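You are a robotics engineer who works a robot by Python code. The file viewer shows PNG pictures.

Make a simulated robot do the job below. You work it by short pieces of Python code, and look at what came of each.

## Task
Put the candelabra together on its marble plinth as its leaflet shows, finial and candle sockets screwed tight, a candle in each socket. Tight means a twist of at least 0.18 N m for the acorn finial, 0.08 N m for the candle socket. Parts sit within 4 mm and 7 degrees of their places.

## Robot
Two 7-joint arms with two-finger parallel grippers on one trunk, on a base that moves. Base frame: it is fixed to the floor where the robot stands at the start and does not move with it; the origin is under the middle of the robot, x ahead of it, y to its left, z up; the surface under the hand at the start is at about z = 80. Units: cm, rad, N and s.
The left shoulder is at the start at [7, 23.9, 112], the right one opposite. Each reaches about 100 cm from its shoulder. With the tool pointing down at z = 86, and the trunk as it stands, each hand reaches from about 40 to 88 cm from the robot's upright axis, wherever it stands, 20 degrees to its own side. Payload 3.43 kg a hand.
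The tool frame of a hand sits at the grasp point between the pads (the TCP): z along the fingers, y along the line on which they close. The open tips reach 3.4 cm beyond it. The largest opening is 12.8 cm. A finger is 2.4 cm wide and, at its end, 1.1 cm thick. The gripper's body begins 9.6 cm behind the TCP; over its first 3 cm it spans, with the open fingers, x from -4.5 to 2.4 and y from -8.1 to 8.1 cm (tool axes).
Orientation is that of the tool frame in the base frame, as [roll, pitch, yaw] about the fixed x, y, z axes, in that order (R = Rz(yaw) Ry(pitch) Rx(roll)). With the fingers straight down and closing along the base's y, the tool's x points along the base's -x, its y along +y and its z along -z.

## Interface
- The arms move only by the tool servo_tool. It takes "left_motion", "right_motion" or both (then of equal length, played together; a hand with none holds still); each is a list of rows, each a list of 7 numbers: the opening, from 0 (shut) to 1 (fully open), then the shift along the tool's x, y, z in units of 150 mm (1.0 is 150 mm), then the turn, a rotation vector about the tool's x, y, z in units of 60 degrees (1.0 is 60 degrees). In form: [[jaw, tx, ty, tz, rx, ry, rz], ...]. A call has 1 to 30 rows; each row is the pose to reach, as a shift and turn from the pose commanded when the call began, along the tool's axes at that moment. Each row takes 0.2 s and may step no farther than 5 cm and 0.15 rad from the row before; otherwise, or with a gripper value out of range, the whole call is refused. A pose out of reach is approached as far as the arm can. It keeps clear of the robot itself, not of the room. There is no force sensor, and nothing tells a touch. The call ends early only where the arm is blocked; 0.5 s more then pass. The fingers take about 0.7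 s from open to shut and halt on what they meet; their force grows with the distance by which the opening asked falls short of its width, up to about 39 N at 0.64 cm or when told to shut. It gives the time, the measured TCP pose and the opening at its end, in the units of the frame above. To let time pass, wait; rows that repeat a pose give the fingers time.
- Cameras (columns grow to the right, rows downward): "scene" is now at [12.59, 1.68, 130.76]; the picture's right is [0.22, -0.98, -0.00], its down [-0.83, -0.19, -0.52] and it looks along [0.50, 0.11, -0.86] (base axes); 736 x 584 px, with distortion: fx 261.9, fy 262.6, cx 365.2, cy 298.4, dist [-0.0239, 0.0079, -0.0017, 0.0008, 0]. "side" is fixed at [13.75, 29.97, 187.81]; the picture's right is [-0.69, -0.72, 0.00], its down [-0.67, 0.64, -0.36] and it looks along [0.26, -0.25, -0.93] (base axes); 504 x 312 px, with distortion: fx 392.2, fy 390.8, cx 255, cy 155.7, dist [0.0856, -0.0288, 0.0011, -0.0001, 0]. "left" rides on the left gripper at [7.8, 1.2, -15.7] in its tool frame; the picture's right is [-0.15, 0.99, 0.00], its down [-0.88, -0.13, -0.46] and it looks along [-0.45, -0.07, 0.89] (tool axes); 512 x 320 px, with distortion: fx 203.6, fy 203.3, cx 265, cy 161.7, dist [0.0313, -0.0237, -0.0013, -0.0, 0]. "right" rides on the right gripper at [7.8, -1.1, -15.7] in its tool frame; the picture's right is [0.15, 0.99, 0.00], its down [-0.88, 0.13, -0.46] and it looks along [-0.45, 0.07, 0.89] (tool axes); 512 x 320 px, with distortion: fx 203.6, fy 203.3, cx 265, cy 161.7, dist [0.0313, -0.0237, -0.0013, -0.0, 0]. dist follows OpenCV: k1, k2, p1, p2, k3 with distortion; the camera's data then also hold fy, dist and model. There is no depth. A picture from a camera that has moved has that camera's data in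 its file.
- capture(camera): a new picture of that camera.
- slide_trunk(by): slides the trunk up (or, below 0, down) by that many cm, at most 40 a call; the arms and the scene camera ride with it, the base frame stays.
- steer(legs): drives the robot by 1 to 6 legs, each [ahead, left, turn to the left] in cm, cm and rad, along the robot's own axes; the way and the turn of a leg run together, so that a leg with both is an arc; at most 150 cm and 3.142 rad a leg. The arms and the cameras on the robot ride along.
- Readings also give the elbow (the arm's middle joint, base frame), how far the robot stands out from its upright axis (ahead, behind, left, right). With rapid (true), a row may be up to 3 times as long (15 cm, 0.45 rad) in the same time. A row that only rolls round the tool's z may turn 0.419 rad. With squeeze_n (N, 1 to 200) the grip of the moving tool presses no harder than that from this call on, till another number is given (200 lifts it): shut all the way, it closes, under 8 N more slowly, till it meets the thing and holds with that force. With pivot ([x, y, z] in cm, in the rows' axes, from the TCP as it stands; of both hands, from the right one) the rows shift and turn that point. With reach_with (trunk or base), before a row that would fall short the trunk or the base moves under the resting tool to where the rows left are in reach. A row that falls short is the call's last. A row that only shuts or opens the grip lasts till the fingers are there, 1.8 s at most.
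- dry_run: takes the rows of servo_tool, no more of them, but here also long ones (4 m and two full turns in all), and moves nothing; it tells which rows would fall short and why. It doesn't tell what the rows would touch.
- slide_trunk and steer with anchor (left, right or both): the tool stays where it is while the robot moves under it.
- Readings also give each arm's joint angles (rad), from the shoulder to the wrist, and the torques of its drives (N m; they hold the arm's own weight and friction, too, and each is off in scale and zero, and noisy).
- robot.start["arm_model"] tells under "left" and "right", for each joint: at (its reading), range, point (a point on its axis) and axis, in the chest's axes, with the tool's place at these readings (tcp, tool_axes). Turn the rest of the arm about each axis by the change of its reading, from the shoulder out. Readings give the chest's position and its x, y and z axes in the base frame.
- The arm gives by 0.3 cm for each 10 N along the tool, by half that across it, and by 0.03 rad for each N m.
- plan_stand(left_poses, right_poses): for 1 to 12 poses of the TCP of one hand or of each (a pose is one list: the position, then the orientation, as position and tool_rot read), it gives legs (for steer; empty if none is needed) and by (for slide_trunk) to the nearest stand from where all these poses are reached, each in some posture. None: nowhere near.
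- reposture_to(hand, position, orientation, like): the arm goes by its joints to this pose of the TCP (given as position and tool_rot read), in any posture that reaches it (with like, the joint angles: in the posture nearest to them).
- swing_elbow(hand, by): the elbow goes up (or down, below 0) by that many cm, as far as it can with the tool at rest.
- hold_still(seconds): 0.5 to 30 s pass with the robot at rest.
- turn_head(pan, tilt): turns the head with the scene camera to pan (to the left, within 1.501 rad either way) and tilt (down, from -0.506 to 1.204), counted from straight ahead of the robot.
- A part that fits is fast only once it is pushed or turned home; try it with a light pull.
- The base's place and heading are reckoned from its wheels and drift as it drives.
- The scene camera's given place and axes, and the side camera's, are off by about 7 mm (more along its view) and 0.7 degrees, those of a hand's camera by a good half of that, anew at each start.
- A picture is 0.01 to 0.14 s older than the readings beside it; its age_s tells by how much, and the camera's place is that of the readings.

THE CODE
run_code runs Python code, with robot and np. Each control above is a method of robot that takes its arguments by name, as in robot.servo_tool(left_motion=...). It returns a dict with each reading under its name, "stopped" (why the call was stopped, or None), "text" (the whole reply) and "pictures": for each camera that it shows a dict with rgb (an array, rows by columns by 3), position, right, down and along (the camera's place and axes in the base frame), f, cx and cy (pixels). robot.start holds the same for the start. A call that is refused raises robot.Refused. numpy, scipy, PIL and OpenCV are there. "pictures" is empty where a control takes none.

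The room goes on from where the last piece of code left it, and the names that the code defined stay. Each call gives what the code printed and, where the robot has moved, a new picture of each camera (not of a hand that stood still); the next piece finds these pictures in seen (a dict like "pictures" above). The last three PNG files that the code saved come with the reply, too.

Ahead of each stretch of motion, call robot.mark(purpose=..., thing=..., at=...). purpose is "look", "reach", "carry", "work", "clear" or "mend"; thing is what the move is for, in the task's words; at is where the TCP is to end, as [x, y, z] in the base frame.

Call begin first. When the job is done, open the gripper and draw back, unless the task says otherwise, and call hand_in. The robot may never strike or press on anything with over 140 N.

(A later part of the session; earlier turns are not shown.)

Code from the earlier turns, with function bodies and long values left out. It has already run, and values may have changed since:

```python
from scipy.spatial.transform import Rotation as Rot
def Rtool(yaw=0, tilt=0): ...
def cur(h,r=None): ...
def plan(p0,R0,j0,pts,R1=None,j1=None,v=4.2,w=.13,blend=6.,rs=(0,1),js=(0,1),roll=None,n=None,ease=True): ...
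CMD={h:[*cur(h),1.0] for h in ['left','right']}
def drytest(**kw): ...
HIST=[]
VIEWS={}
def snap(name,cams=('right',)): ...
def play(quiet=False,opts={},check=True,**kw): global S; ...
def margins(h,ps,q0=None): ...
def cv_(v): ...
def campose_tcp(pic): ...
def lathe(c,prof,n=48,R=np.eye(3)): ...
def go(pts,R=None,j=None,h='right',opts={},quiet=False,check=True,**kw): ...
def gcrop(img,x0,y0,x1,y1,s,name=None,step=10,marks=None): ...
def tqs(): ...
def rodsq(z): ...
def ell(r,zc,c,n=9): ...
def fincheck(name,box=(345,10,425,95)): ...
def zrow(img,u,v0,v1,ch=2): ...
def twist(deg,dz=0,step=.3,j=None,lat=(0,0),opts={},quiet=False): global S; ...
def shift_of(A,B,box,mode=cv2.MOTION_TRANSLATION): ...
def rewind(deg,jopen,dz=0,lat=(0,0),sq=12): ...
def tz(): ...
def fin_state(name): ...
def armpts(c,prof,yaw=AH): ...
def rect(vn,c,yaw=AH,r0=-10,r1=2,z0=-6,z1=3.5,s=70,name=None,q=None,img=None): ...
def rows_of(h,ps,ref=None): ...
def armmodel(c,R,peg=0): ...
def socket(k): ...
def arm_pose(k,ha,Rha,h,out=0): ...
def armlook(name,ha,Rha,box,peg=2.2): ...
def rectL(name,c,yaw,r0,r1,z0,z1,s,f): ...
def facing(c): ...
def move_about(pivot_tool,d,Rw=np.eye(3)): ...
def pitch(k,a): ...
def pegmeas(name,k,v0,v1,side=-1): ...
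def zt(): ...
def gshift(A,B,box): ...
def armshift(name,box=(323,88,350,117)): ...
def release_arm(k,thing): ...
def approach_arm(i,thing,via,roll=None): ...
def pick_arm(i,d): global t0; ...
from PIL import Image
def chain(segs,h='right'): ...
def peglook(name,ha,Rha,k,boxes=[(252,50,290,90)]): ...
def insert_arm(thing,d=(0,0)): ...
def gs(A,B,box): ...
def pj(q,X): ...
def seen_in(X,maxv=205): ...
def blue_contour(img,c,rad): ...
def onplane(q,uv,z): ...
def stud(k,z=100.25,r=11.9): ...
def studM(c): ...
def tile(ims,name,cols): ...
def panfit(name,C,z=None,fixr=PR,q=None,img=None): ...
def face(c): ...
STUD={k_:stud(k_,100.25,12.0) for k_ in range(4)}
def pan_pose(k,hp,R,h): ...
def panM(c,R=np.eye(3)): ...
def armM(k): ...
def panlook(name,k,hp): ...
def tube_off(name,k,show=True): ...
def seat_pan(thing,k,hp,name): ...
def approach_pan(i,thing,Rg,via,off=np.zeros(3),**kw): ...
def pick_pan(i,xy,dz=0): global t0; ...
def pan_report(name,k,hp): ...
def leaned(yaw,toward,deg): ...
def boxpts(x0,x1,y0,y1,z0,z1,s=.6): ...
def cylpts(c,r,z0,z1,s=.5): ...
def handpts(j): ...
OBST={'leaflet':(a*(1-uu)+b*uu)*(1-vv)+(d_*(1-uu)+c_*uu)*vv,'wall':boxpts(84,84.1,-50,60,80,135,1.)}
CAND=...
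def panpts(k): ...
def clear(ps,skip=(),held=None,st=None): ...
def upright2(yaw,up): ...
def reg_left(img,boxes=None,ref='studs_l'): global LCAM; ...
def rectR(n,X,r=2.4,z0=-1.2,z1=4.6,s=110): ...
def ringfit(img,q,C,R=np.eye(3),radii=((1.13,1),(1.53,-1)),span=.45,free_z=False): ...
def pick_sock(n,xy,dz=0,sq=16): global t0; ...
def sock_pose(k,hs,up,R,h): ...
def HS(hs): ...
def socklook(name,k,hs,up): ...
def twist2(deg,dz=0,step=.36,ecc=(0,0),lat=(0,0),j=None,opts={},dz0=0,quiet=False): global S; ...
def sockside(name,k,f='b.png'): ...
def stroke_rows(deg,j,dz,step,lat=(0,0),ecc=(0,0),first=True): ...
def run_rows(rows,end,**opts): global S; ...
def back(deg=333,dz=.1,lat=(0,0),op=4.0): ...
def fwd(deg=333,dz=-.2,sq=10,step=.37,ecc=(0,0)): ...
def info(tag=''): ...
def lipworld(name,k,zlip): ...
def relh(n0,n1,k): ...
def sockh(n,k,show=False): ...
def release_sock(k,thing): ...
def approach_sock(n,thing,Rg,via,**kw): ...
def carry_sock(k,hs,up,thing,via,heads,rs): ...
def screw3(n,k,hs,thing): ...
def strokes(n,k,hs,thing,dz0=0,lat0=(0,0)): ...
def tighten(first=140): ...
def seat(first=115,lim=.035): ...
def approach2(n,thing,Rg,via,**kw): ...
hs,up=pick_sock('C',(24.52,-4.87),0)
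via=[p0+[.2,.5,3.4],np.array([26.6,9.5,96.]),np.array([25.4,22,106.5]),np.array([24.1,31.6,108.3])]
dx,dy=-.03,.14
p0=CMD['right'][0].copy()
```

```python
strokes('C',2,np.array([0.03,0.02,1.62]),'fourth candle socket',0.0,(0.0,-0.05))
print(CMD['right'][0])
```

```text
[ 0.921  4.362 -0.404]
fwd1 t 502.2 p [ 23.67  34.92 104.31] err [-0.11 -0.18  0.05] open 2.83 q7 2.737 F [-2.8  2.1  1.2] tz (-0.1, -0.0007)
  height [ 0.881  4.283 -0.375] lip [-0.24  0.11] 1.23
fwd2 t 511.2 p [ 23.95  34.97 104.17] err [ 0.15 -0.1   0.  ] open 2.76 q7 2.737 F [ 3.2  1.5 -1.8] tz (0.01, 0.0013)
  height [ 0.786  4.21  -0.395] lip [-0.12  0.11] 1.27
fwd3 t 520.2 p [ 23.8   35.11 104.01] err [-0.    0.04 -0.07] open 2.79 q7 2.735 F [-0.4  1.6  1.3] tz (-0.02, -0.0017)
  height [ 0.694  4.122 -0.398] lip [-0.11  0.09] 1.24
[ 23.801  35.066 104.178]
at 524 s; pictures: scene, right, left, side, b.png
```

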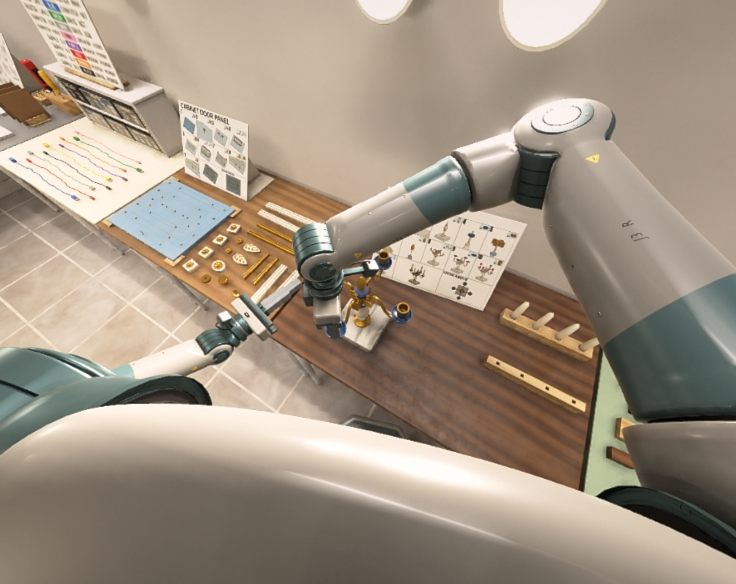

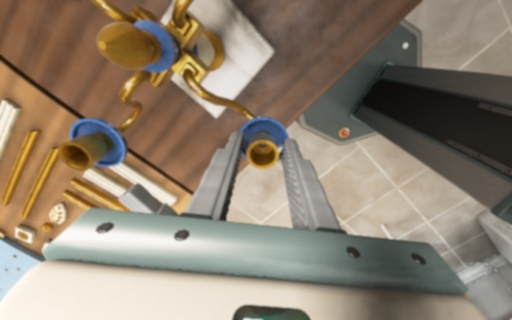

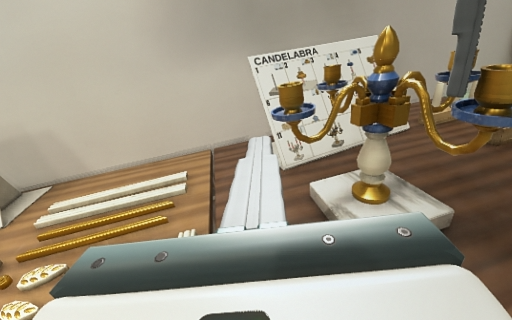

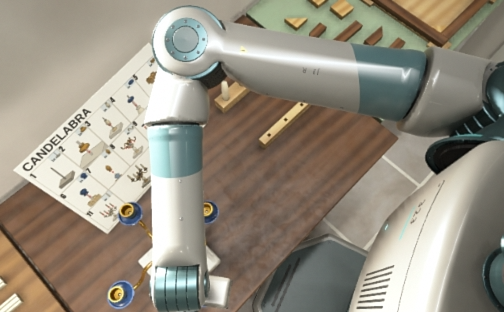

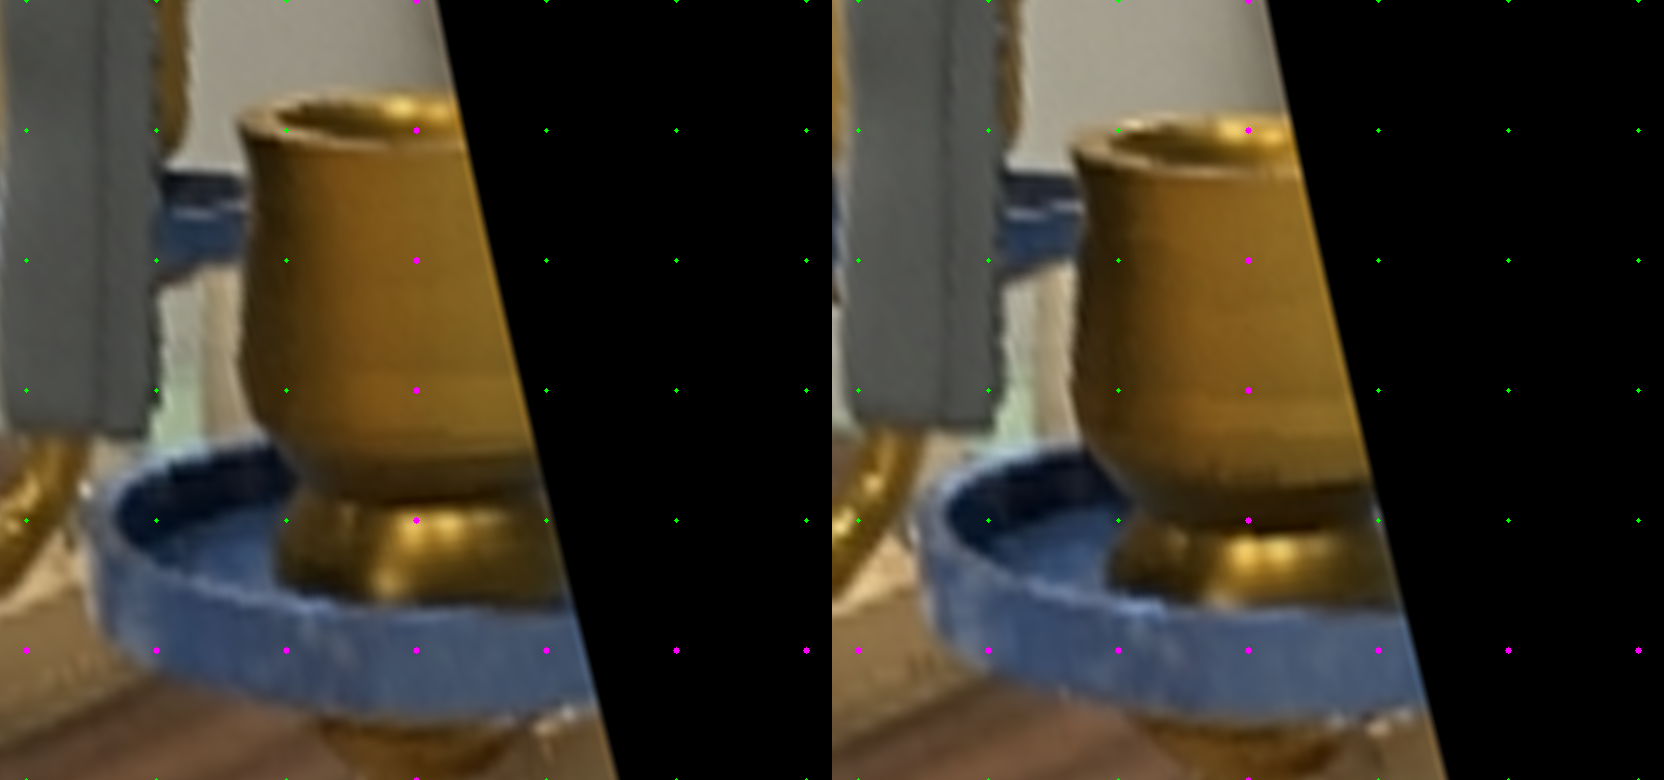

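```python
CMD['right'][0]=CMD['right'][0]
Q=seat(118)
sockside('t_sockC',2); print(sockh('t_sockC',2), lipworld('t_sockC',2,102.6))
gcrop(VIEWS['t_sockC_r']['rgb'],215,90,315,190,9,'a.png')
```

```text
t118 t 527.4 p [ 23.67  35.02 104.11] err [-0.13 -0.05  0.05] open 2.84 q7 -0.911 F [-1.4  1.9  3.3] tz (0.09, 0.0051)
(np.float64(0.659), np.float64(3.833), np.float64(-0.43)) (array([-0.052,  0.047,  1.51 ]), np.float64(1.76), array([0.046, 0.055]))
at 527 s; pictures: scene, right, side, b.png, a.png
```

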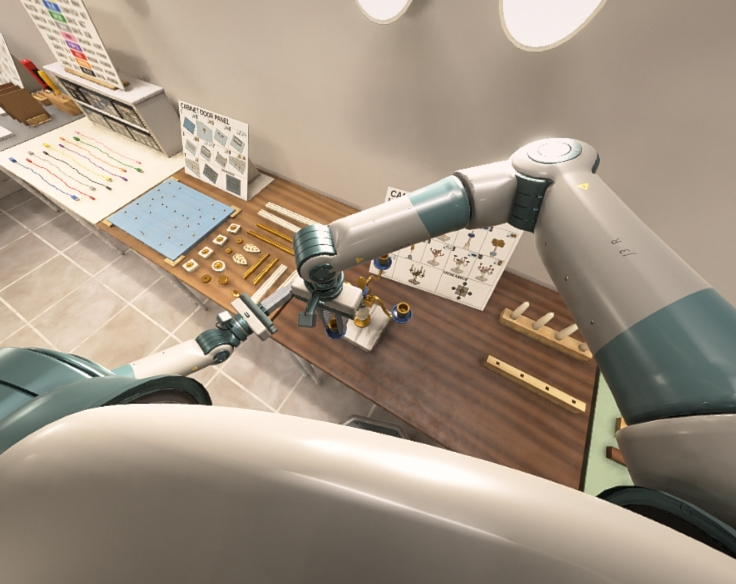

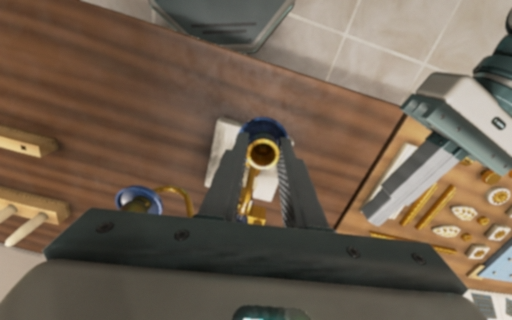

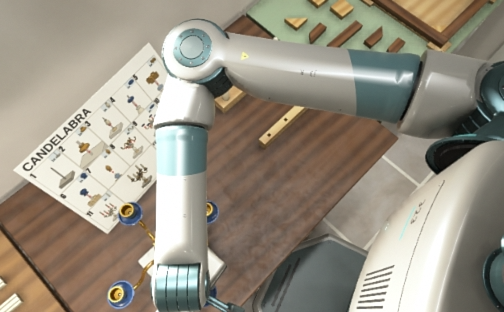

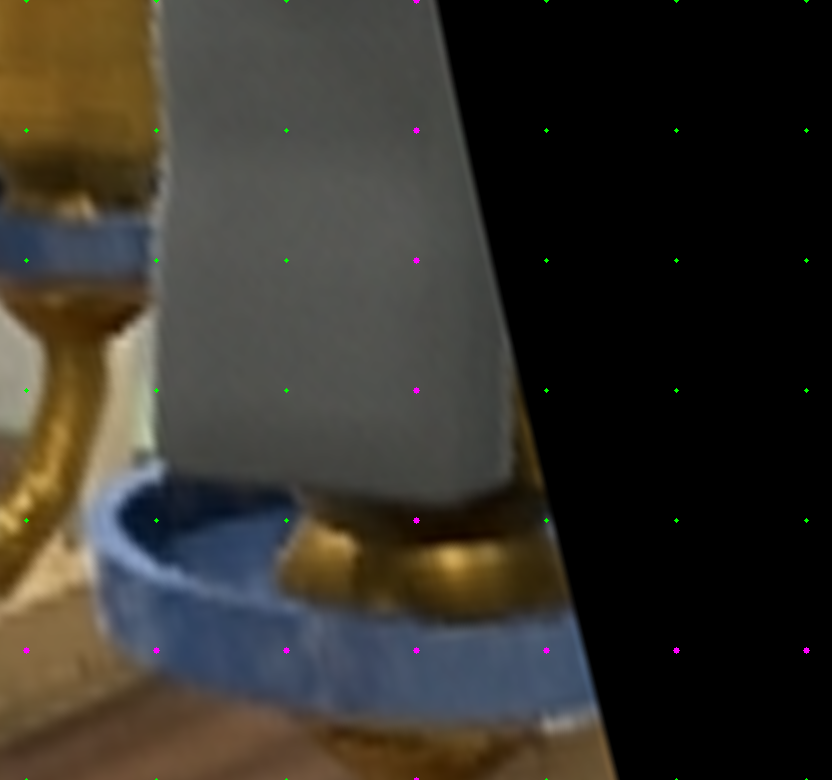

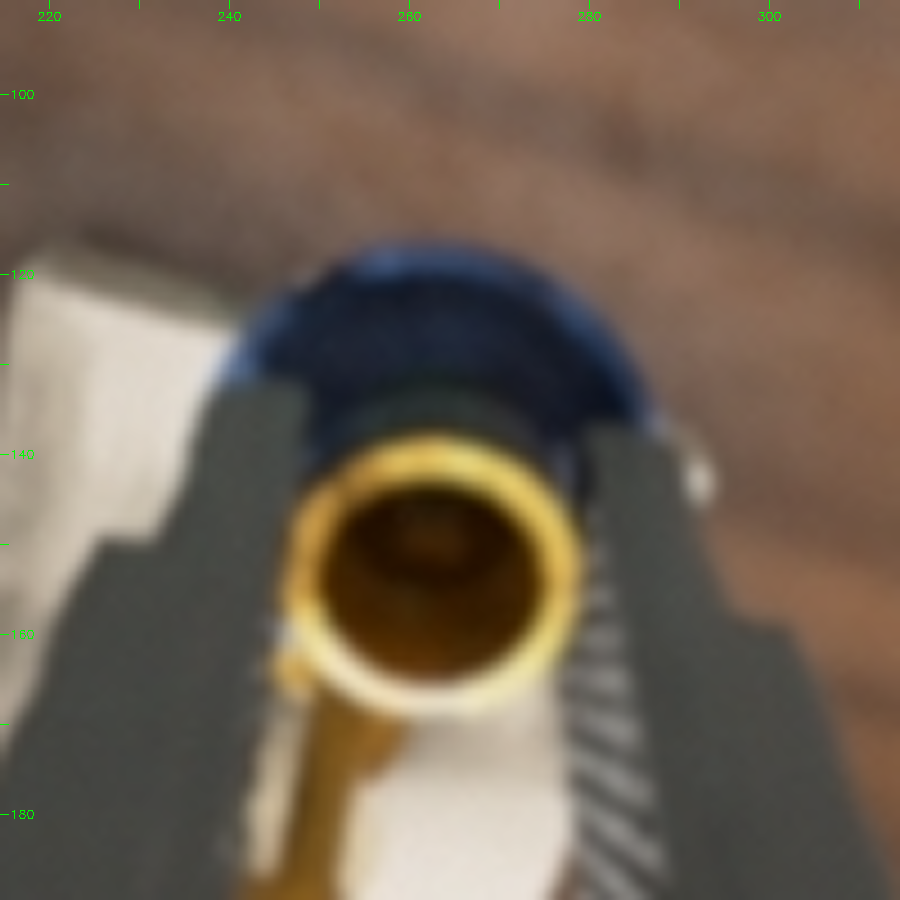

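```python
twist2(7,step=.26,quiet=True); info('t125')
sockside('t_sockC2',2); print(lipworld('t_sockC2',2,102.6))
gcrop(VIEWS['t_sockC2_r']['rgb'],215,90,315,190,7,'a.png')
```

```text
t125 t 528.1 p [ 23.82  35.07 104.07] err [0.02 0.   0.01] open 2.81 q7 -0.792 F [0.3 0.7 0.6] tz (-0.05, 0.0032)
(array([0.03 , 0.042, 1.47 ]), np.float64(1.79), array([-0.029,  0.04 ]))
at 528 s; pictures: scene, right, side, b.png, a.png
```

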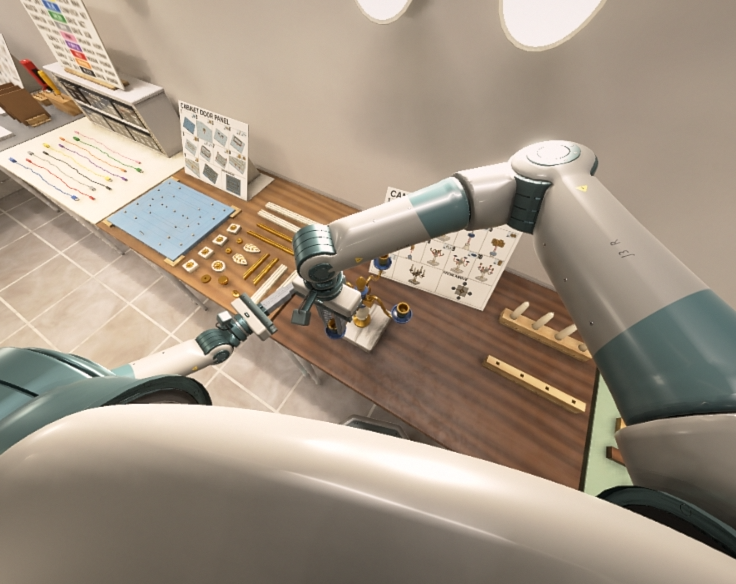

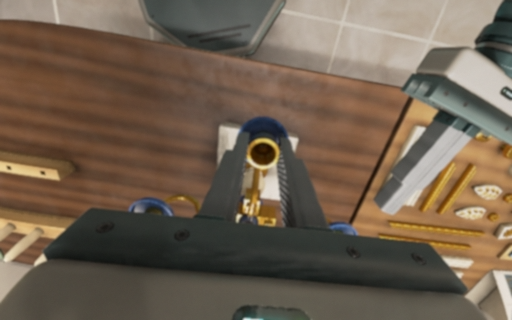

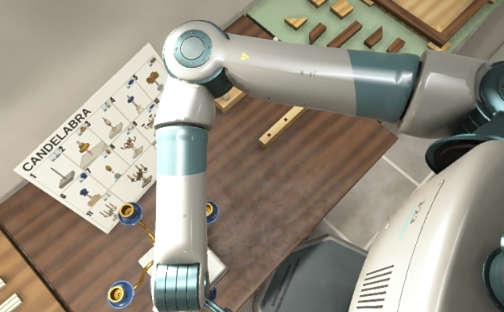

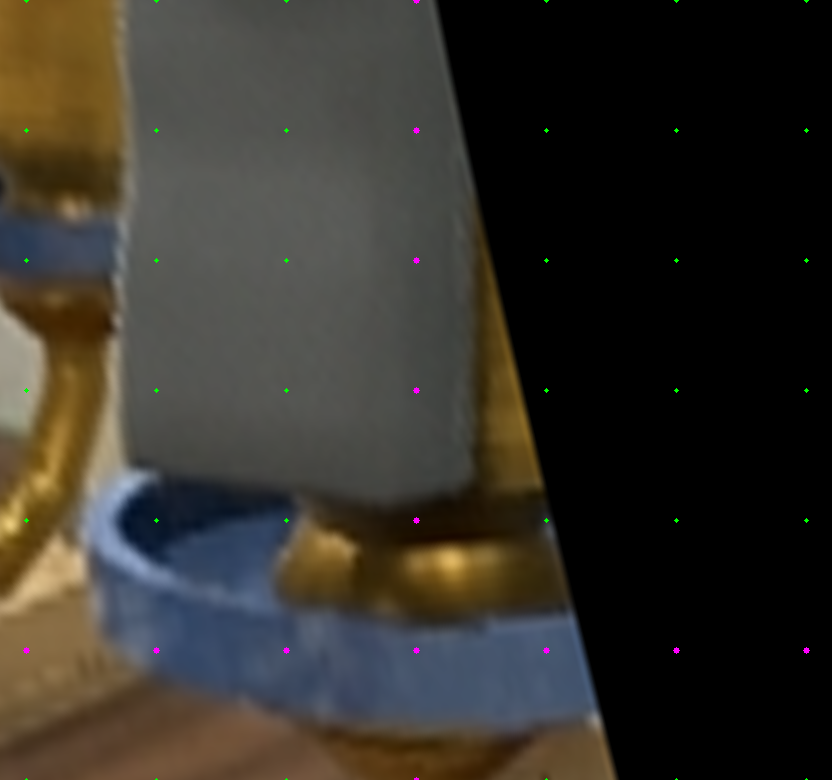

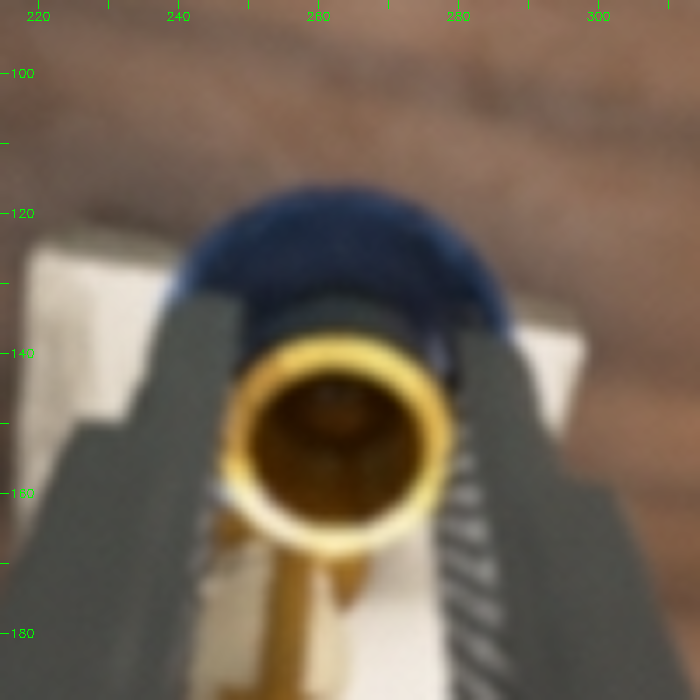

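```python
for c,s in HIST[-95:]:
    p,R=cur('right',s); cp,cR,cj=c['right']
    if cp[2]<103.5 or cp[2]>104.6: continue
    e=Rot.from_matrix(R@cR.T).as_rotvec()
    print(round(s['time'],1),cp.round(1),'j',round(cj*12.8,1),'open',s['right_opening'],'q7',s['right_joint angles'][6],'tq7',s['right_joint torques'][6],'rz',round(e[2],4))
```

```text
274.7 [ 24.   35.1 104.5] j 0.0 open 5.3 q7 1.885 tq7 -0.14 rz -0.0013
275.4 [ 24.   34.9 104.1] j 0.0 open 5.3 q7 1.885 tq7 0.0 rz -0.0013
290.9 [ 36.3  23.4 104.4] j 0.0 open 5.21 q7 1.166 tq7 -0.1 rz 0.0001
292.1 [ 36.2  23.4 103.5] j 0.0 open 5.21 q7 1.164 tq7 -0.22 rz 0.0001
309.6 [ 47.9  35.8 104.4] j 0.0 open 5.24 q7 -2.204 tq7 0.01 rz 0.0002
328.3 [ 35.6  46.7 104.6] j 0.0 open 5.13 q7 -2.695 tq7 -0.14 rz 0.0022
329.9 [ 35.6  46.8 103.7] j 0.0 open 5.06 q7 -2.7 tq7 -0.01 rz 0.0022
345.5 [ 35.4  47.7 104.1] j 0.0 open 2.82 q7 -2.948 tq7 -0.07 rz 0.0036
349.5 [ 35.4  47.7 104.2] j 0.0 open 2.74 q7 2.859 tq7 -0.07 rz 0.0104
353.6 [ 35.4  47.7 104.3] j 4.0 open 3.97 q7 -2.948 tq7 -0.17 rz -0.0024
358.7 [ 35.4  47.7 104.1] j 0.0 open 2.83 q7 2.869 tq7 -0.05 rz 0.0034
362.8 [ 35.4  47.7 104.2] j 4.0 open 4.02 q7 -2.943 tq7 -0.14 rz -0.0014
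367.8 [ 35.4  47.7 104. ] j 0.0 open 2.85 q7 2.869 tq7 -0.1 rz 0.0004
371.7 [ 35.4  47.7 104.1] j 4.0 open 4.0 q7 -2.941 tq7 -0.08 rz -0.0014
376.6 [ 35.4  47.7 103.9] j 0.0 open 2.77 q7 2.862 tq7 0.03 rz 0.0014
380.7 [ 35.4  47.7 104. ] j 4.0 open 3.96 q7 -2.946 tq7 -0.14 rz -0.0004
383.1 [ 35.4  47.7 104. ] j 0.0 open 2.83 q7 -2.531 tq7 0.1 rz 0.0055
384.1 [ 35.4  47.7 104. ] j 0.0 open 2.8 q7 -2.285 tq7 0.03 rz 0.0059
385.2 [ 35.4  47.7 104. ] j 0.0 open 2.8 q7 -2.035 tq7 0.2 rz 0.0062
385.7 [ 35.4  47.7 104. ] j 4.3 open 4.27 q7 -2.046 tq7 -0.13 rz 0.0052
403.3 [ 47.8  35.7 104.3] j 0.0 open 2.73 q7 -2.955 tq7 -0.11 rz 0.0027
407.3 [ 48.   35.7 104.3] j 0.0 open 2.74 q7 2.861 tq7 -0.07 rz -0.0035
411.5 [ 47.9  35.9 104.4] j 4.0 open 4.04 q7 -2.955 tq7 -0.1 rz -0.0003
416.4 [ 47.9  35.9 104.2] j 0.0 open 2.81 q7 2.854 tq7 -0.06 rz 0.0055
420.5 [ 47.9  35.9 104.3] j 4.0 open 4.04 q7 -2.957 tq7 -0.14 rz -0.0003
425.6 [ 47.9  35.9 104.1] j 0.0 open 2.86 q7 2.85 tq7 -0.11 rz -0.0005
429.8 [ 47.9  35.9 104.2] j 4.0 open 3.97 q7 -2.958 tq7 -0.17 rz 0.0037
433.1 [ 47.9  35.9 104.1] j 0.0 open 2.77 q7 -0.518 tq7 -0.13 rz 0.003
434.6 [ 47.9  35.9 104.1] j 0.0 open 2.74 q7 0.276 tq7 0.15 rz -0.0006
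435.6 [ 47.9  35.9 104.1] j 0.0 open 2.82 q7 0.527 tq7 0.25 rz 0.0052
436.9 [ 47.9  35.9 104.1] j 0.0 open 2.7 q7 0.799 tq7 0.2 rz 0.0029
438.0 [ 48.3  36.  104.2] j 4.6 open 4.63 q7 0.775 tq7 0.05 rz 0.002
454.4 [ 36.2  23.3 104.4] j 0.0 open 2.82 q7 -2.95 tq7 -0.04 rz -0.0019
458.2 [ 36.2  23.4 104.2] j 0.0 open 2.83 q7 2.815 tq7 -0.06 rz -0.0031
462.3 [ 36.2  23.4 104.3] j 4.0 open 4.03 q7 -2.969 tq7 -0.13 rz 0.0031
467.2 [ 36.2  23.4 104.2] j 0.0 open 2.88 q7 2.813 tq7 0.0 rz 0.0009
471.4 [ 36.2  23.4 104.3] j 4.0 open 3.97 q7 -2.965 tq7 -0.05 rz 0.0041
476.4 [ 36.2  23.4 104.1] j 0.0 open 2.76 q7 2.817 tq7 -0.08 rz -0.0011
480.5 [ 36.2  23.4 104.2] j 4.0 open 3.97 q7 -2.967 tq7 -0.09 rz 0.0001
483.8 [ 36.2  23.4 104. ] j 0.0 open 2.76 q7 -0.96 tq7 -0.1 rz -0.0007
484.6 [ 36.2  23.4 104. ] j 0.0 open 2.85 q7 -0.658 tq7 0.11 rz 0.0072
485.1 [ 36.2  23.4 104. ] j 4.3 open 4.37 q7 -0.653 tq7 -0.03 rz -0.0018
498.4 [ 23.8  35.2 104.4] j 0.0 open 2.83 q7 -2.964 tq7 -0.09 rz -0.0014
502.2 [ 23.8  35.1 104.3] j 0.0 open 2.83 q7 2.737 tq7 -0.1 rz -0.0007
506.3 [ 23.8  35.1 104.4] j 4.0 open 4.02 q7 -2.957 tq7 -0.11 rz -0.0004
511.2 [ 23.8  35.1 104.2] j 0.0 open 2.76 q7 2.737 tq7 0.01 rz 0.0013
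515.3 [ 23.8  35.1 104.3] j 4.0 open 3.96 q7 -2.953 tq7 -0.08 rz 0.0006
520.2 [ 23.8  35.1 104.1] j 0.0 open 2.79 q7 2.735 tq7 -0.02 rz -0.0017
524.3 [ 23.8  35.1 104.2] j 4.0 open 3.99 q7 -2.953 tq7 -0.15 rz 0.0026
527.4 [ 23.8  35.1 104.1] j 0.0 open 2.84 q7 -0.911 tq7 0.09 rz 0.0051
528.1 [ 23.8  35.1 104.1] j 0.0 open 2.81 q7 -0.792 tq7 -0.05 rz 0.0032
at 528 s; pictures: none, as the robot has not moved
```

```python
def step_check(name,k,deg=14,**o):
    twist2(deg,step=.3,quiet=True,opts=o); info(name)
    sockside(name,k); lw=lipworld(name,k,102.6); print(lw); return lw
lw=step_check('t_sockC3',2)
gcrop(VIEWS['t_sockC3_r']['rgb'],215,90,315,190,7,'a.png')
```

```text
t_sockC3 t 528.9 p [ 23.79  35.03 104.07] err [-0.01 -0.04  0.01] open 2.84 q7 -0.555 F [-0.5  3.   3. ] tz (0.1, 0.0074)
(array([-0.002,  0.05 ,  1.47 ]), np.float64(1.81), array([0.01 , 0.052]))
at 529 s; pictures: scene, right, side, b.png, a.png
```

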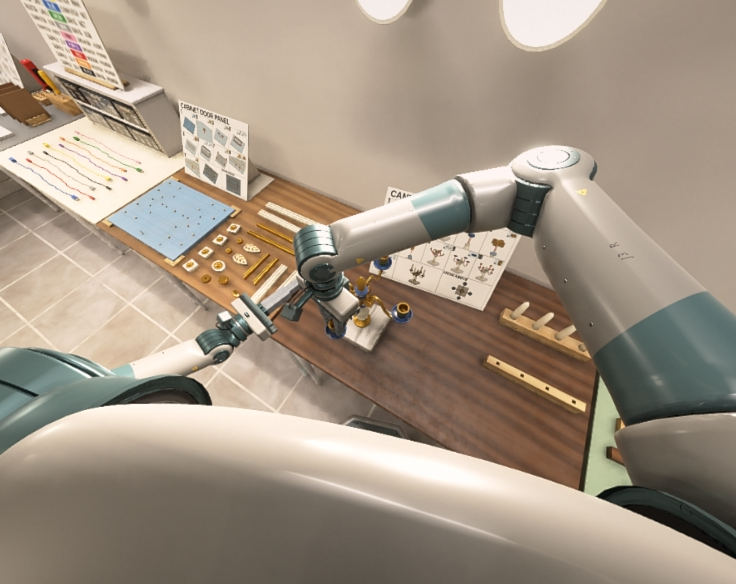

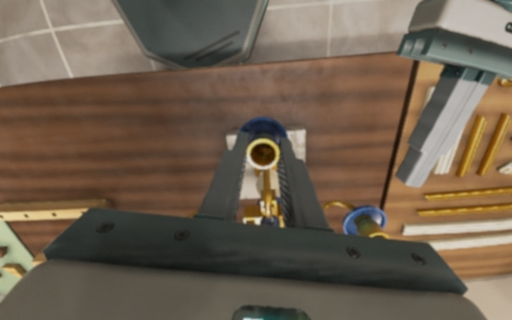

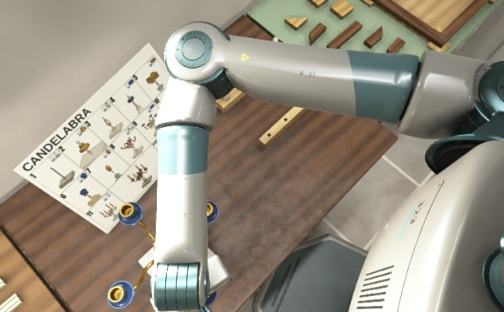

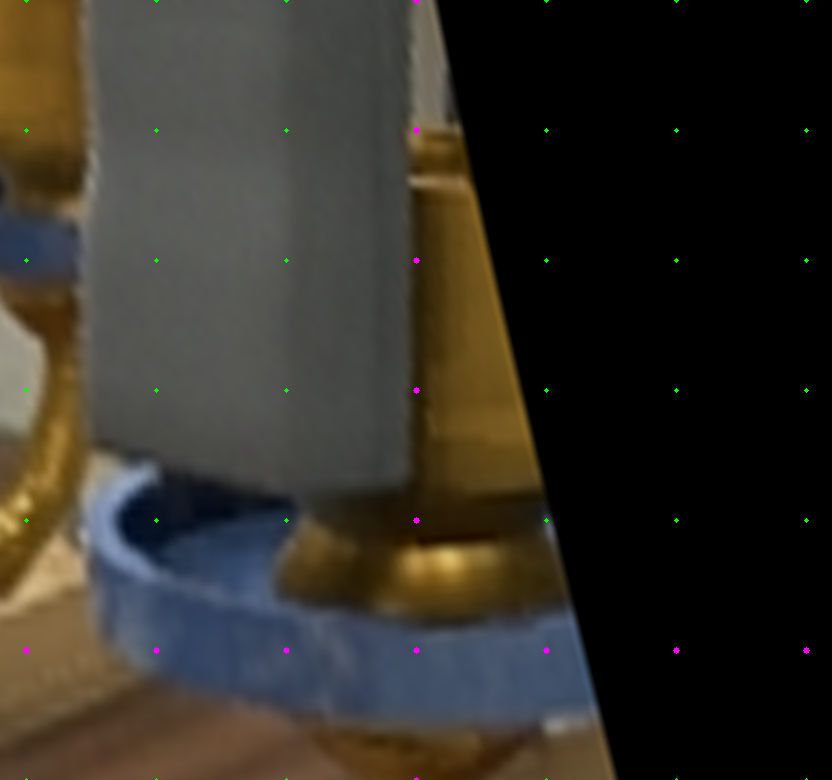

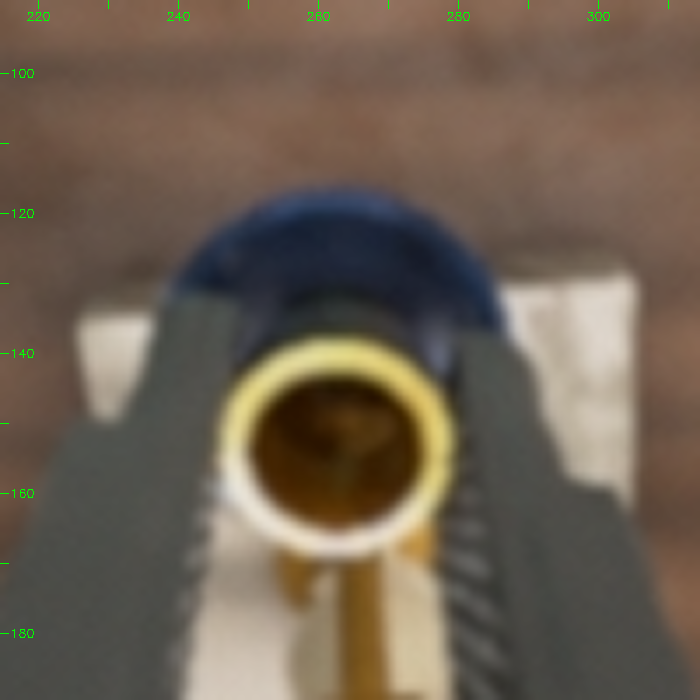

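```python
lw=step_check('t_sockC4',2,deg=12,squeeze_n=16)
gcrop(VIEWS['t_sockC4_r']['rgb'],215,90,315,190,7,'a.png')
```

```text
t_sockC4 t 529.8 p [ 23.84  34.97 104.1 ] err [ 0.04 -0.1   0.04] open 2.84 q7 -0.342 F [ 2.4  2.  -0.3] tz (0.08, 0.0058)
(array([0.122, 0.046, 1.5  ]), np.float64(1.79), array([-0.085,  0.091]))
at 530 s; pictures: scene, right, left, side, b.png, a.png
```

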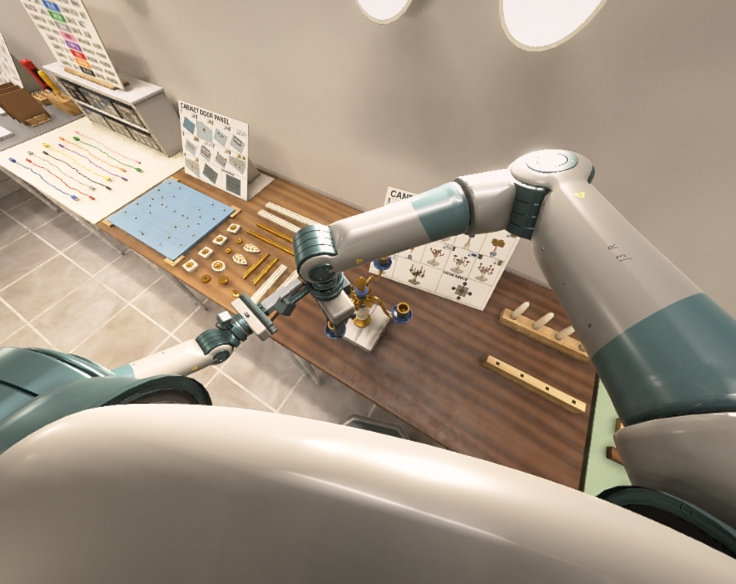

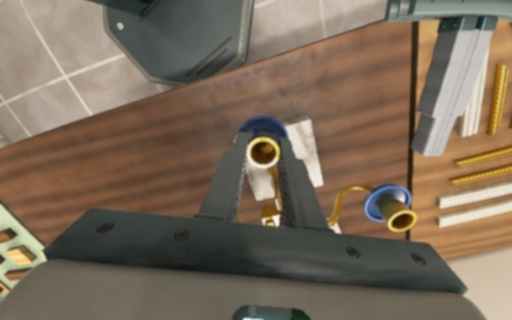

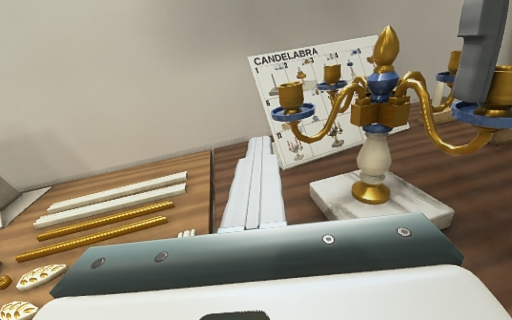

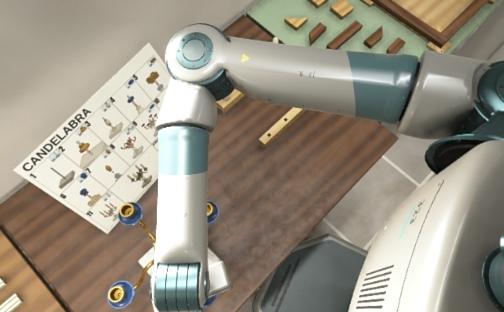

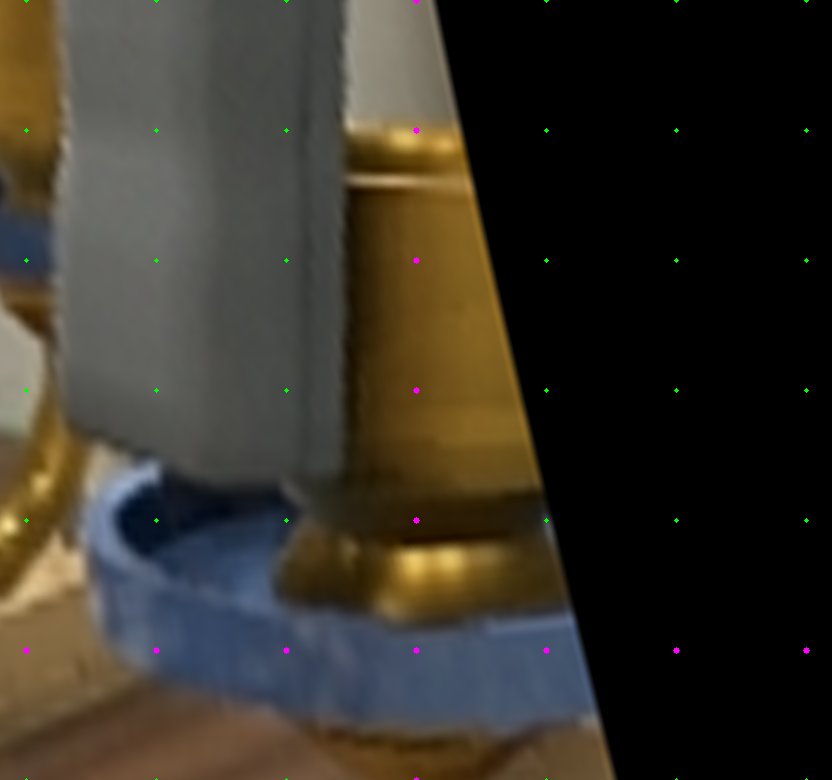

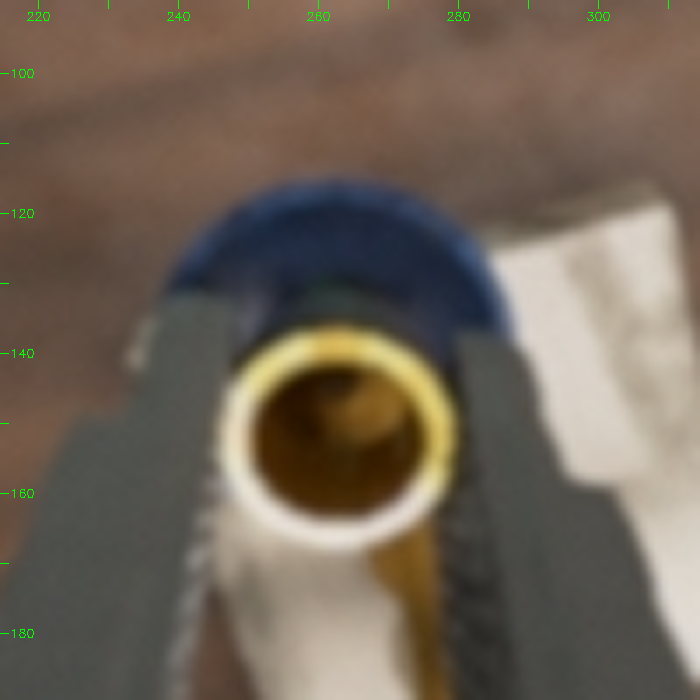

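```python
for n in (1,2,3,4): print(n,seen_in(CAND[n]-[0,0,4])[:7])
ims=[]
for n in (1,2,3,4):
    for d,el,vn,uv in seen_in(CAND[n]-[0,0,4])[:3]:
        q=cv_(vn); M=lathe(np.r_[CAND[n][:2],0],[(1.05,83.6),(1.0,90.5),(0.01,92.4)],16)
        P_=pj(q,M); c=(P_.min(0)+P_.max(0))/2; r=max(30,(P_.max(0)-P_.min(0)).max()/2+8)
        x0,y0=int(max(0,c[0]-r)),int(max(0,c[1]-r)); s=max(2,int(220/r))
        ims.append(gcrop(VIEWS[vn]['rgb'],x0,y0,int(min(512,x0+2*r)),int(min(320,y0+2*r)),s,None,marks=P_))
ims=[i if isinstance(i,Image.Image) else Image.fromarray(i) for i in ims]
tile(ims,'a.png',3)
```

```text
1 [(19.4, 49, 'a_pan4_r', array([451.,  85.])), (25.9, 36, 'a_sockA_r', array([41., 19.])), (26.4, 27, 'v2_r', array([17., 62.])), (27.3, 23, 'g_pan1_r', array([216., 170.])), (39.5, 16, 'g_bead_r', array([368., 153.])), (44.2, 57, 's0_r', array([306., 177.])), (46.9, 54, 'v1_r', array([130.,  84.]))]
2 [(10.9, 55, 'g_pan3_r', array([276., 194.])), (11.9, 62, 'g_pan4_r', array([390.,  39.])), (15.8, 68, 'a_pan4_r', array([358.,  49.])), (17.0, 44, 'g_sockD_r', array([486.,  79.])), (20.1, 51, 'a_sockD_r', array([447.,  72.])), (31.0, 20, 'g_pan1_r', array([487., 160.])), (43.0, 59, 's0_r', array([273., 174.]))]
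3 [(12.9, 67, 'g_sockD_r', array([360.,  70.])), (16.5, 70, 'a_sockD_r', array([347.,  66.])), (42.9, 59, 's0_r', array([239., 171.])), (68.5, 71, 's1_r', array([248., 129.])), (71.0, 36, 'h_vase_r', array([264., 159.])), (73.2, 24, 's_pan2_r', array([465., 131.])), (73.6, 24, 'h_pan2c_r', array([487., 127.]))]
4 [(12.1, 80, 'g_sockD_r', array([227.,  62.])), (15.6, 85, 'a_sockD_r', array([244.,  60.])), (44.0, 57, 's0_r', array([205., 168.])), (48.3, 19, 'a_sockC_r', array([ 84., 170.])), (69.1, 70, 's1_r', array([227., 126.])), (76.8, 58, 'v0_r', array([126.,  78.])), (79.0, 22, 's_pan2_r', array([439., 145.]))]
at 530 s; pictures: none, as the robot has not moved
```

```python
print(len(ims),[i.size for i in ims])
tile(ims,'cand_views.png',3)
import os; print(os.path.abspath('cand_views.png'))
```

```text
12 [(375, 396), (1018, 640), (574, 574), (1024, 640), (302, 302), (352, 352), (412, 412), (385, 385), (420, 420), (432, 432), (420, 420), (420, 420)]
/workdir/runs/start0/cand_views.png
at 530 s; pictures: none, as the robot has not moved
```

View /workdir/runs/start0/cand_views.png

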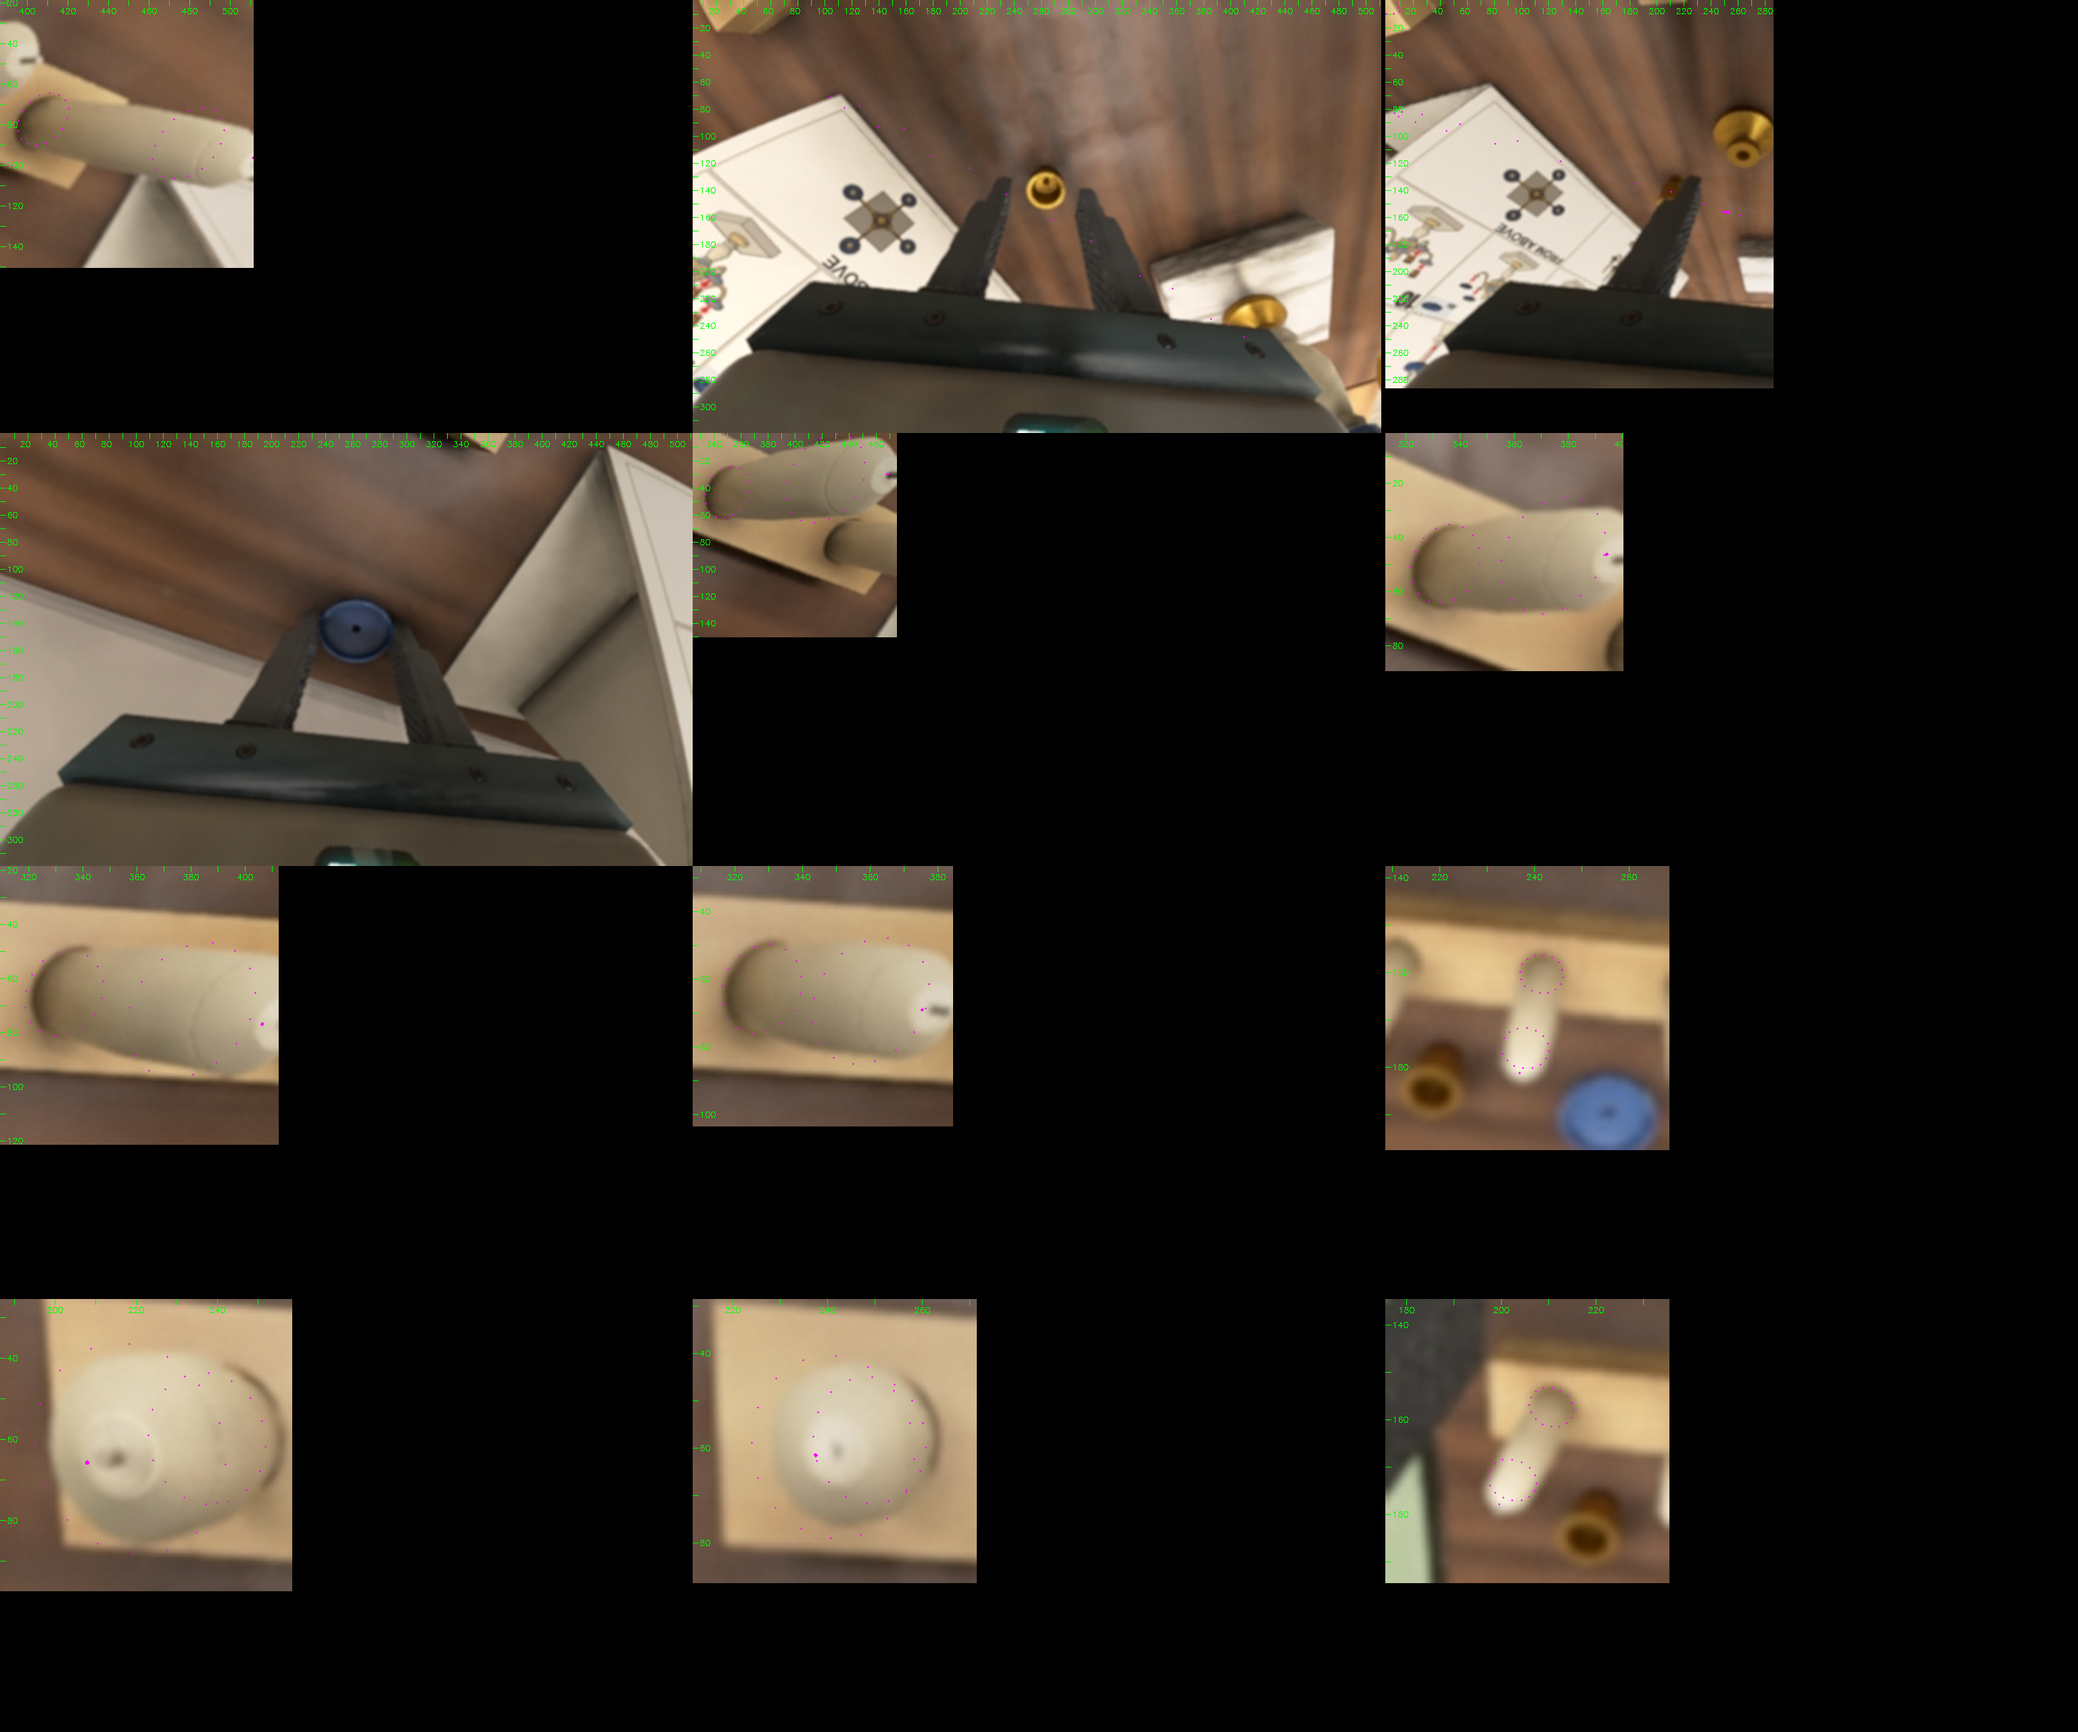

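```python
CGZ=88.6
def candM(c,R=np.eye(3),z0=83.6,n=20): return lathe(np.r_[c[0],c[1],0],[(1.05,z0),(.9,90.5),(.42,92.45),(0.01,93.1)],n)
def approach_cand(n,thing,hd,via,play_=True,st=None,**kw):
    pg=np.r_[CAND[n][:2],CGZ]
    a=dict(blend=3.2,rs=(.15,.75),js=(.2,.6),w=.14); a.update(kw)
    st=st or CMD['right']
    ps=plan(*st,via+[pg+[0,0,9.5],pg],Rtool(hd,0),4.8/12.8,**a); cl=clear(ps,st=st); print(len(ps),min(margins('right',ps)),max(margins('right',ps)),cl,drytest(right=ps)[:100])
    if not play_: return ps
    assert all(d>1.1 or i<=2 for nm,(d,i) in cl.items())
    robot.mark(purpose='reach',thing=thing,at=list(map(float,pg)))
    play(right=ps)
    nm='a_cand%d'%n; v=snap(nm,('right','left')); q=cv_(nm+'_r'); pc=campose_tcp(v['right'])[0]; print('cam-cmd',pc-CMD['right'][0])
    gcrop(v['right']['rgb'],215,105,315,215,9,'a.png',marks=pj(q,candM(CAND[n])))
    gcrop(v['left']['rgb'],255,0,512,165,6,'b.png')
OBST['sock2']=cylpts(STUD[2],1.55,99,102.7)
p0,R0,_=CMD['right']; st=[p0,R0,4.3/12.8]
via=[p0+[0,0,6.5],np.array([40,17.,110]),np.array([59.5,-2.,100.5])]
for hd in (0,15,25): approach_cand(1,'first candle',hd,via,False,st)
print(OBST['leaflet'].min(0),OBST['leaflet'].max(0)); print(OBST['cand1'].min(0),OBST['cand1'].max(0))
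```

```text
20 42.8 61.0 {'cand1': (1.3, 17), 'cand2': (1.9, 19), 'arm2': (3.2, 0), 'stud2': (1.9, 0), 'pan2': (1.0, 0), 'sock3': (3.8, 7), 'sock2': (0.6, 0)} every row is in reach
20 42.8 61.0 {'cand1': (1.3, 17), 'cand2': (1.8, 19), 'arm2': (3.2, 0), 'stud2': (1.9, 0), 'pan2': (1.0, 0), 'sock3': (3.8, 7), 'sock2': (0.6, 0)} every row is in reach
20 42.8 61.0 {'cand1': (1.3, 17), 'cand2': (1.7, 19), 'arm2': (3.2, 0), 'stud2': (1.9, 0), 'pan2': (1.0, 0), 'sock3': (3.8, 7), 'sock2': (0.6, 0)} every row is in reach
[55.029  3.423 80.393] [ 76.768  47.418 106.4  ]
[61.971 -6.242 83.   ] [64.04  -4.158 92.6  ]
at 530 s; pictures: scene, side
```

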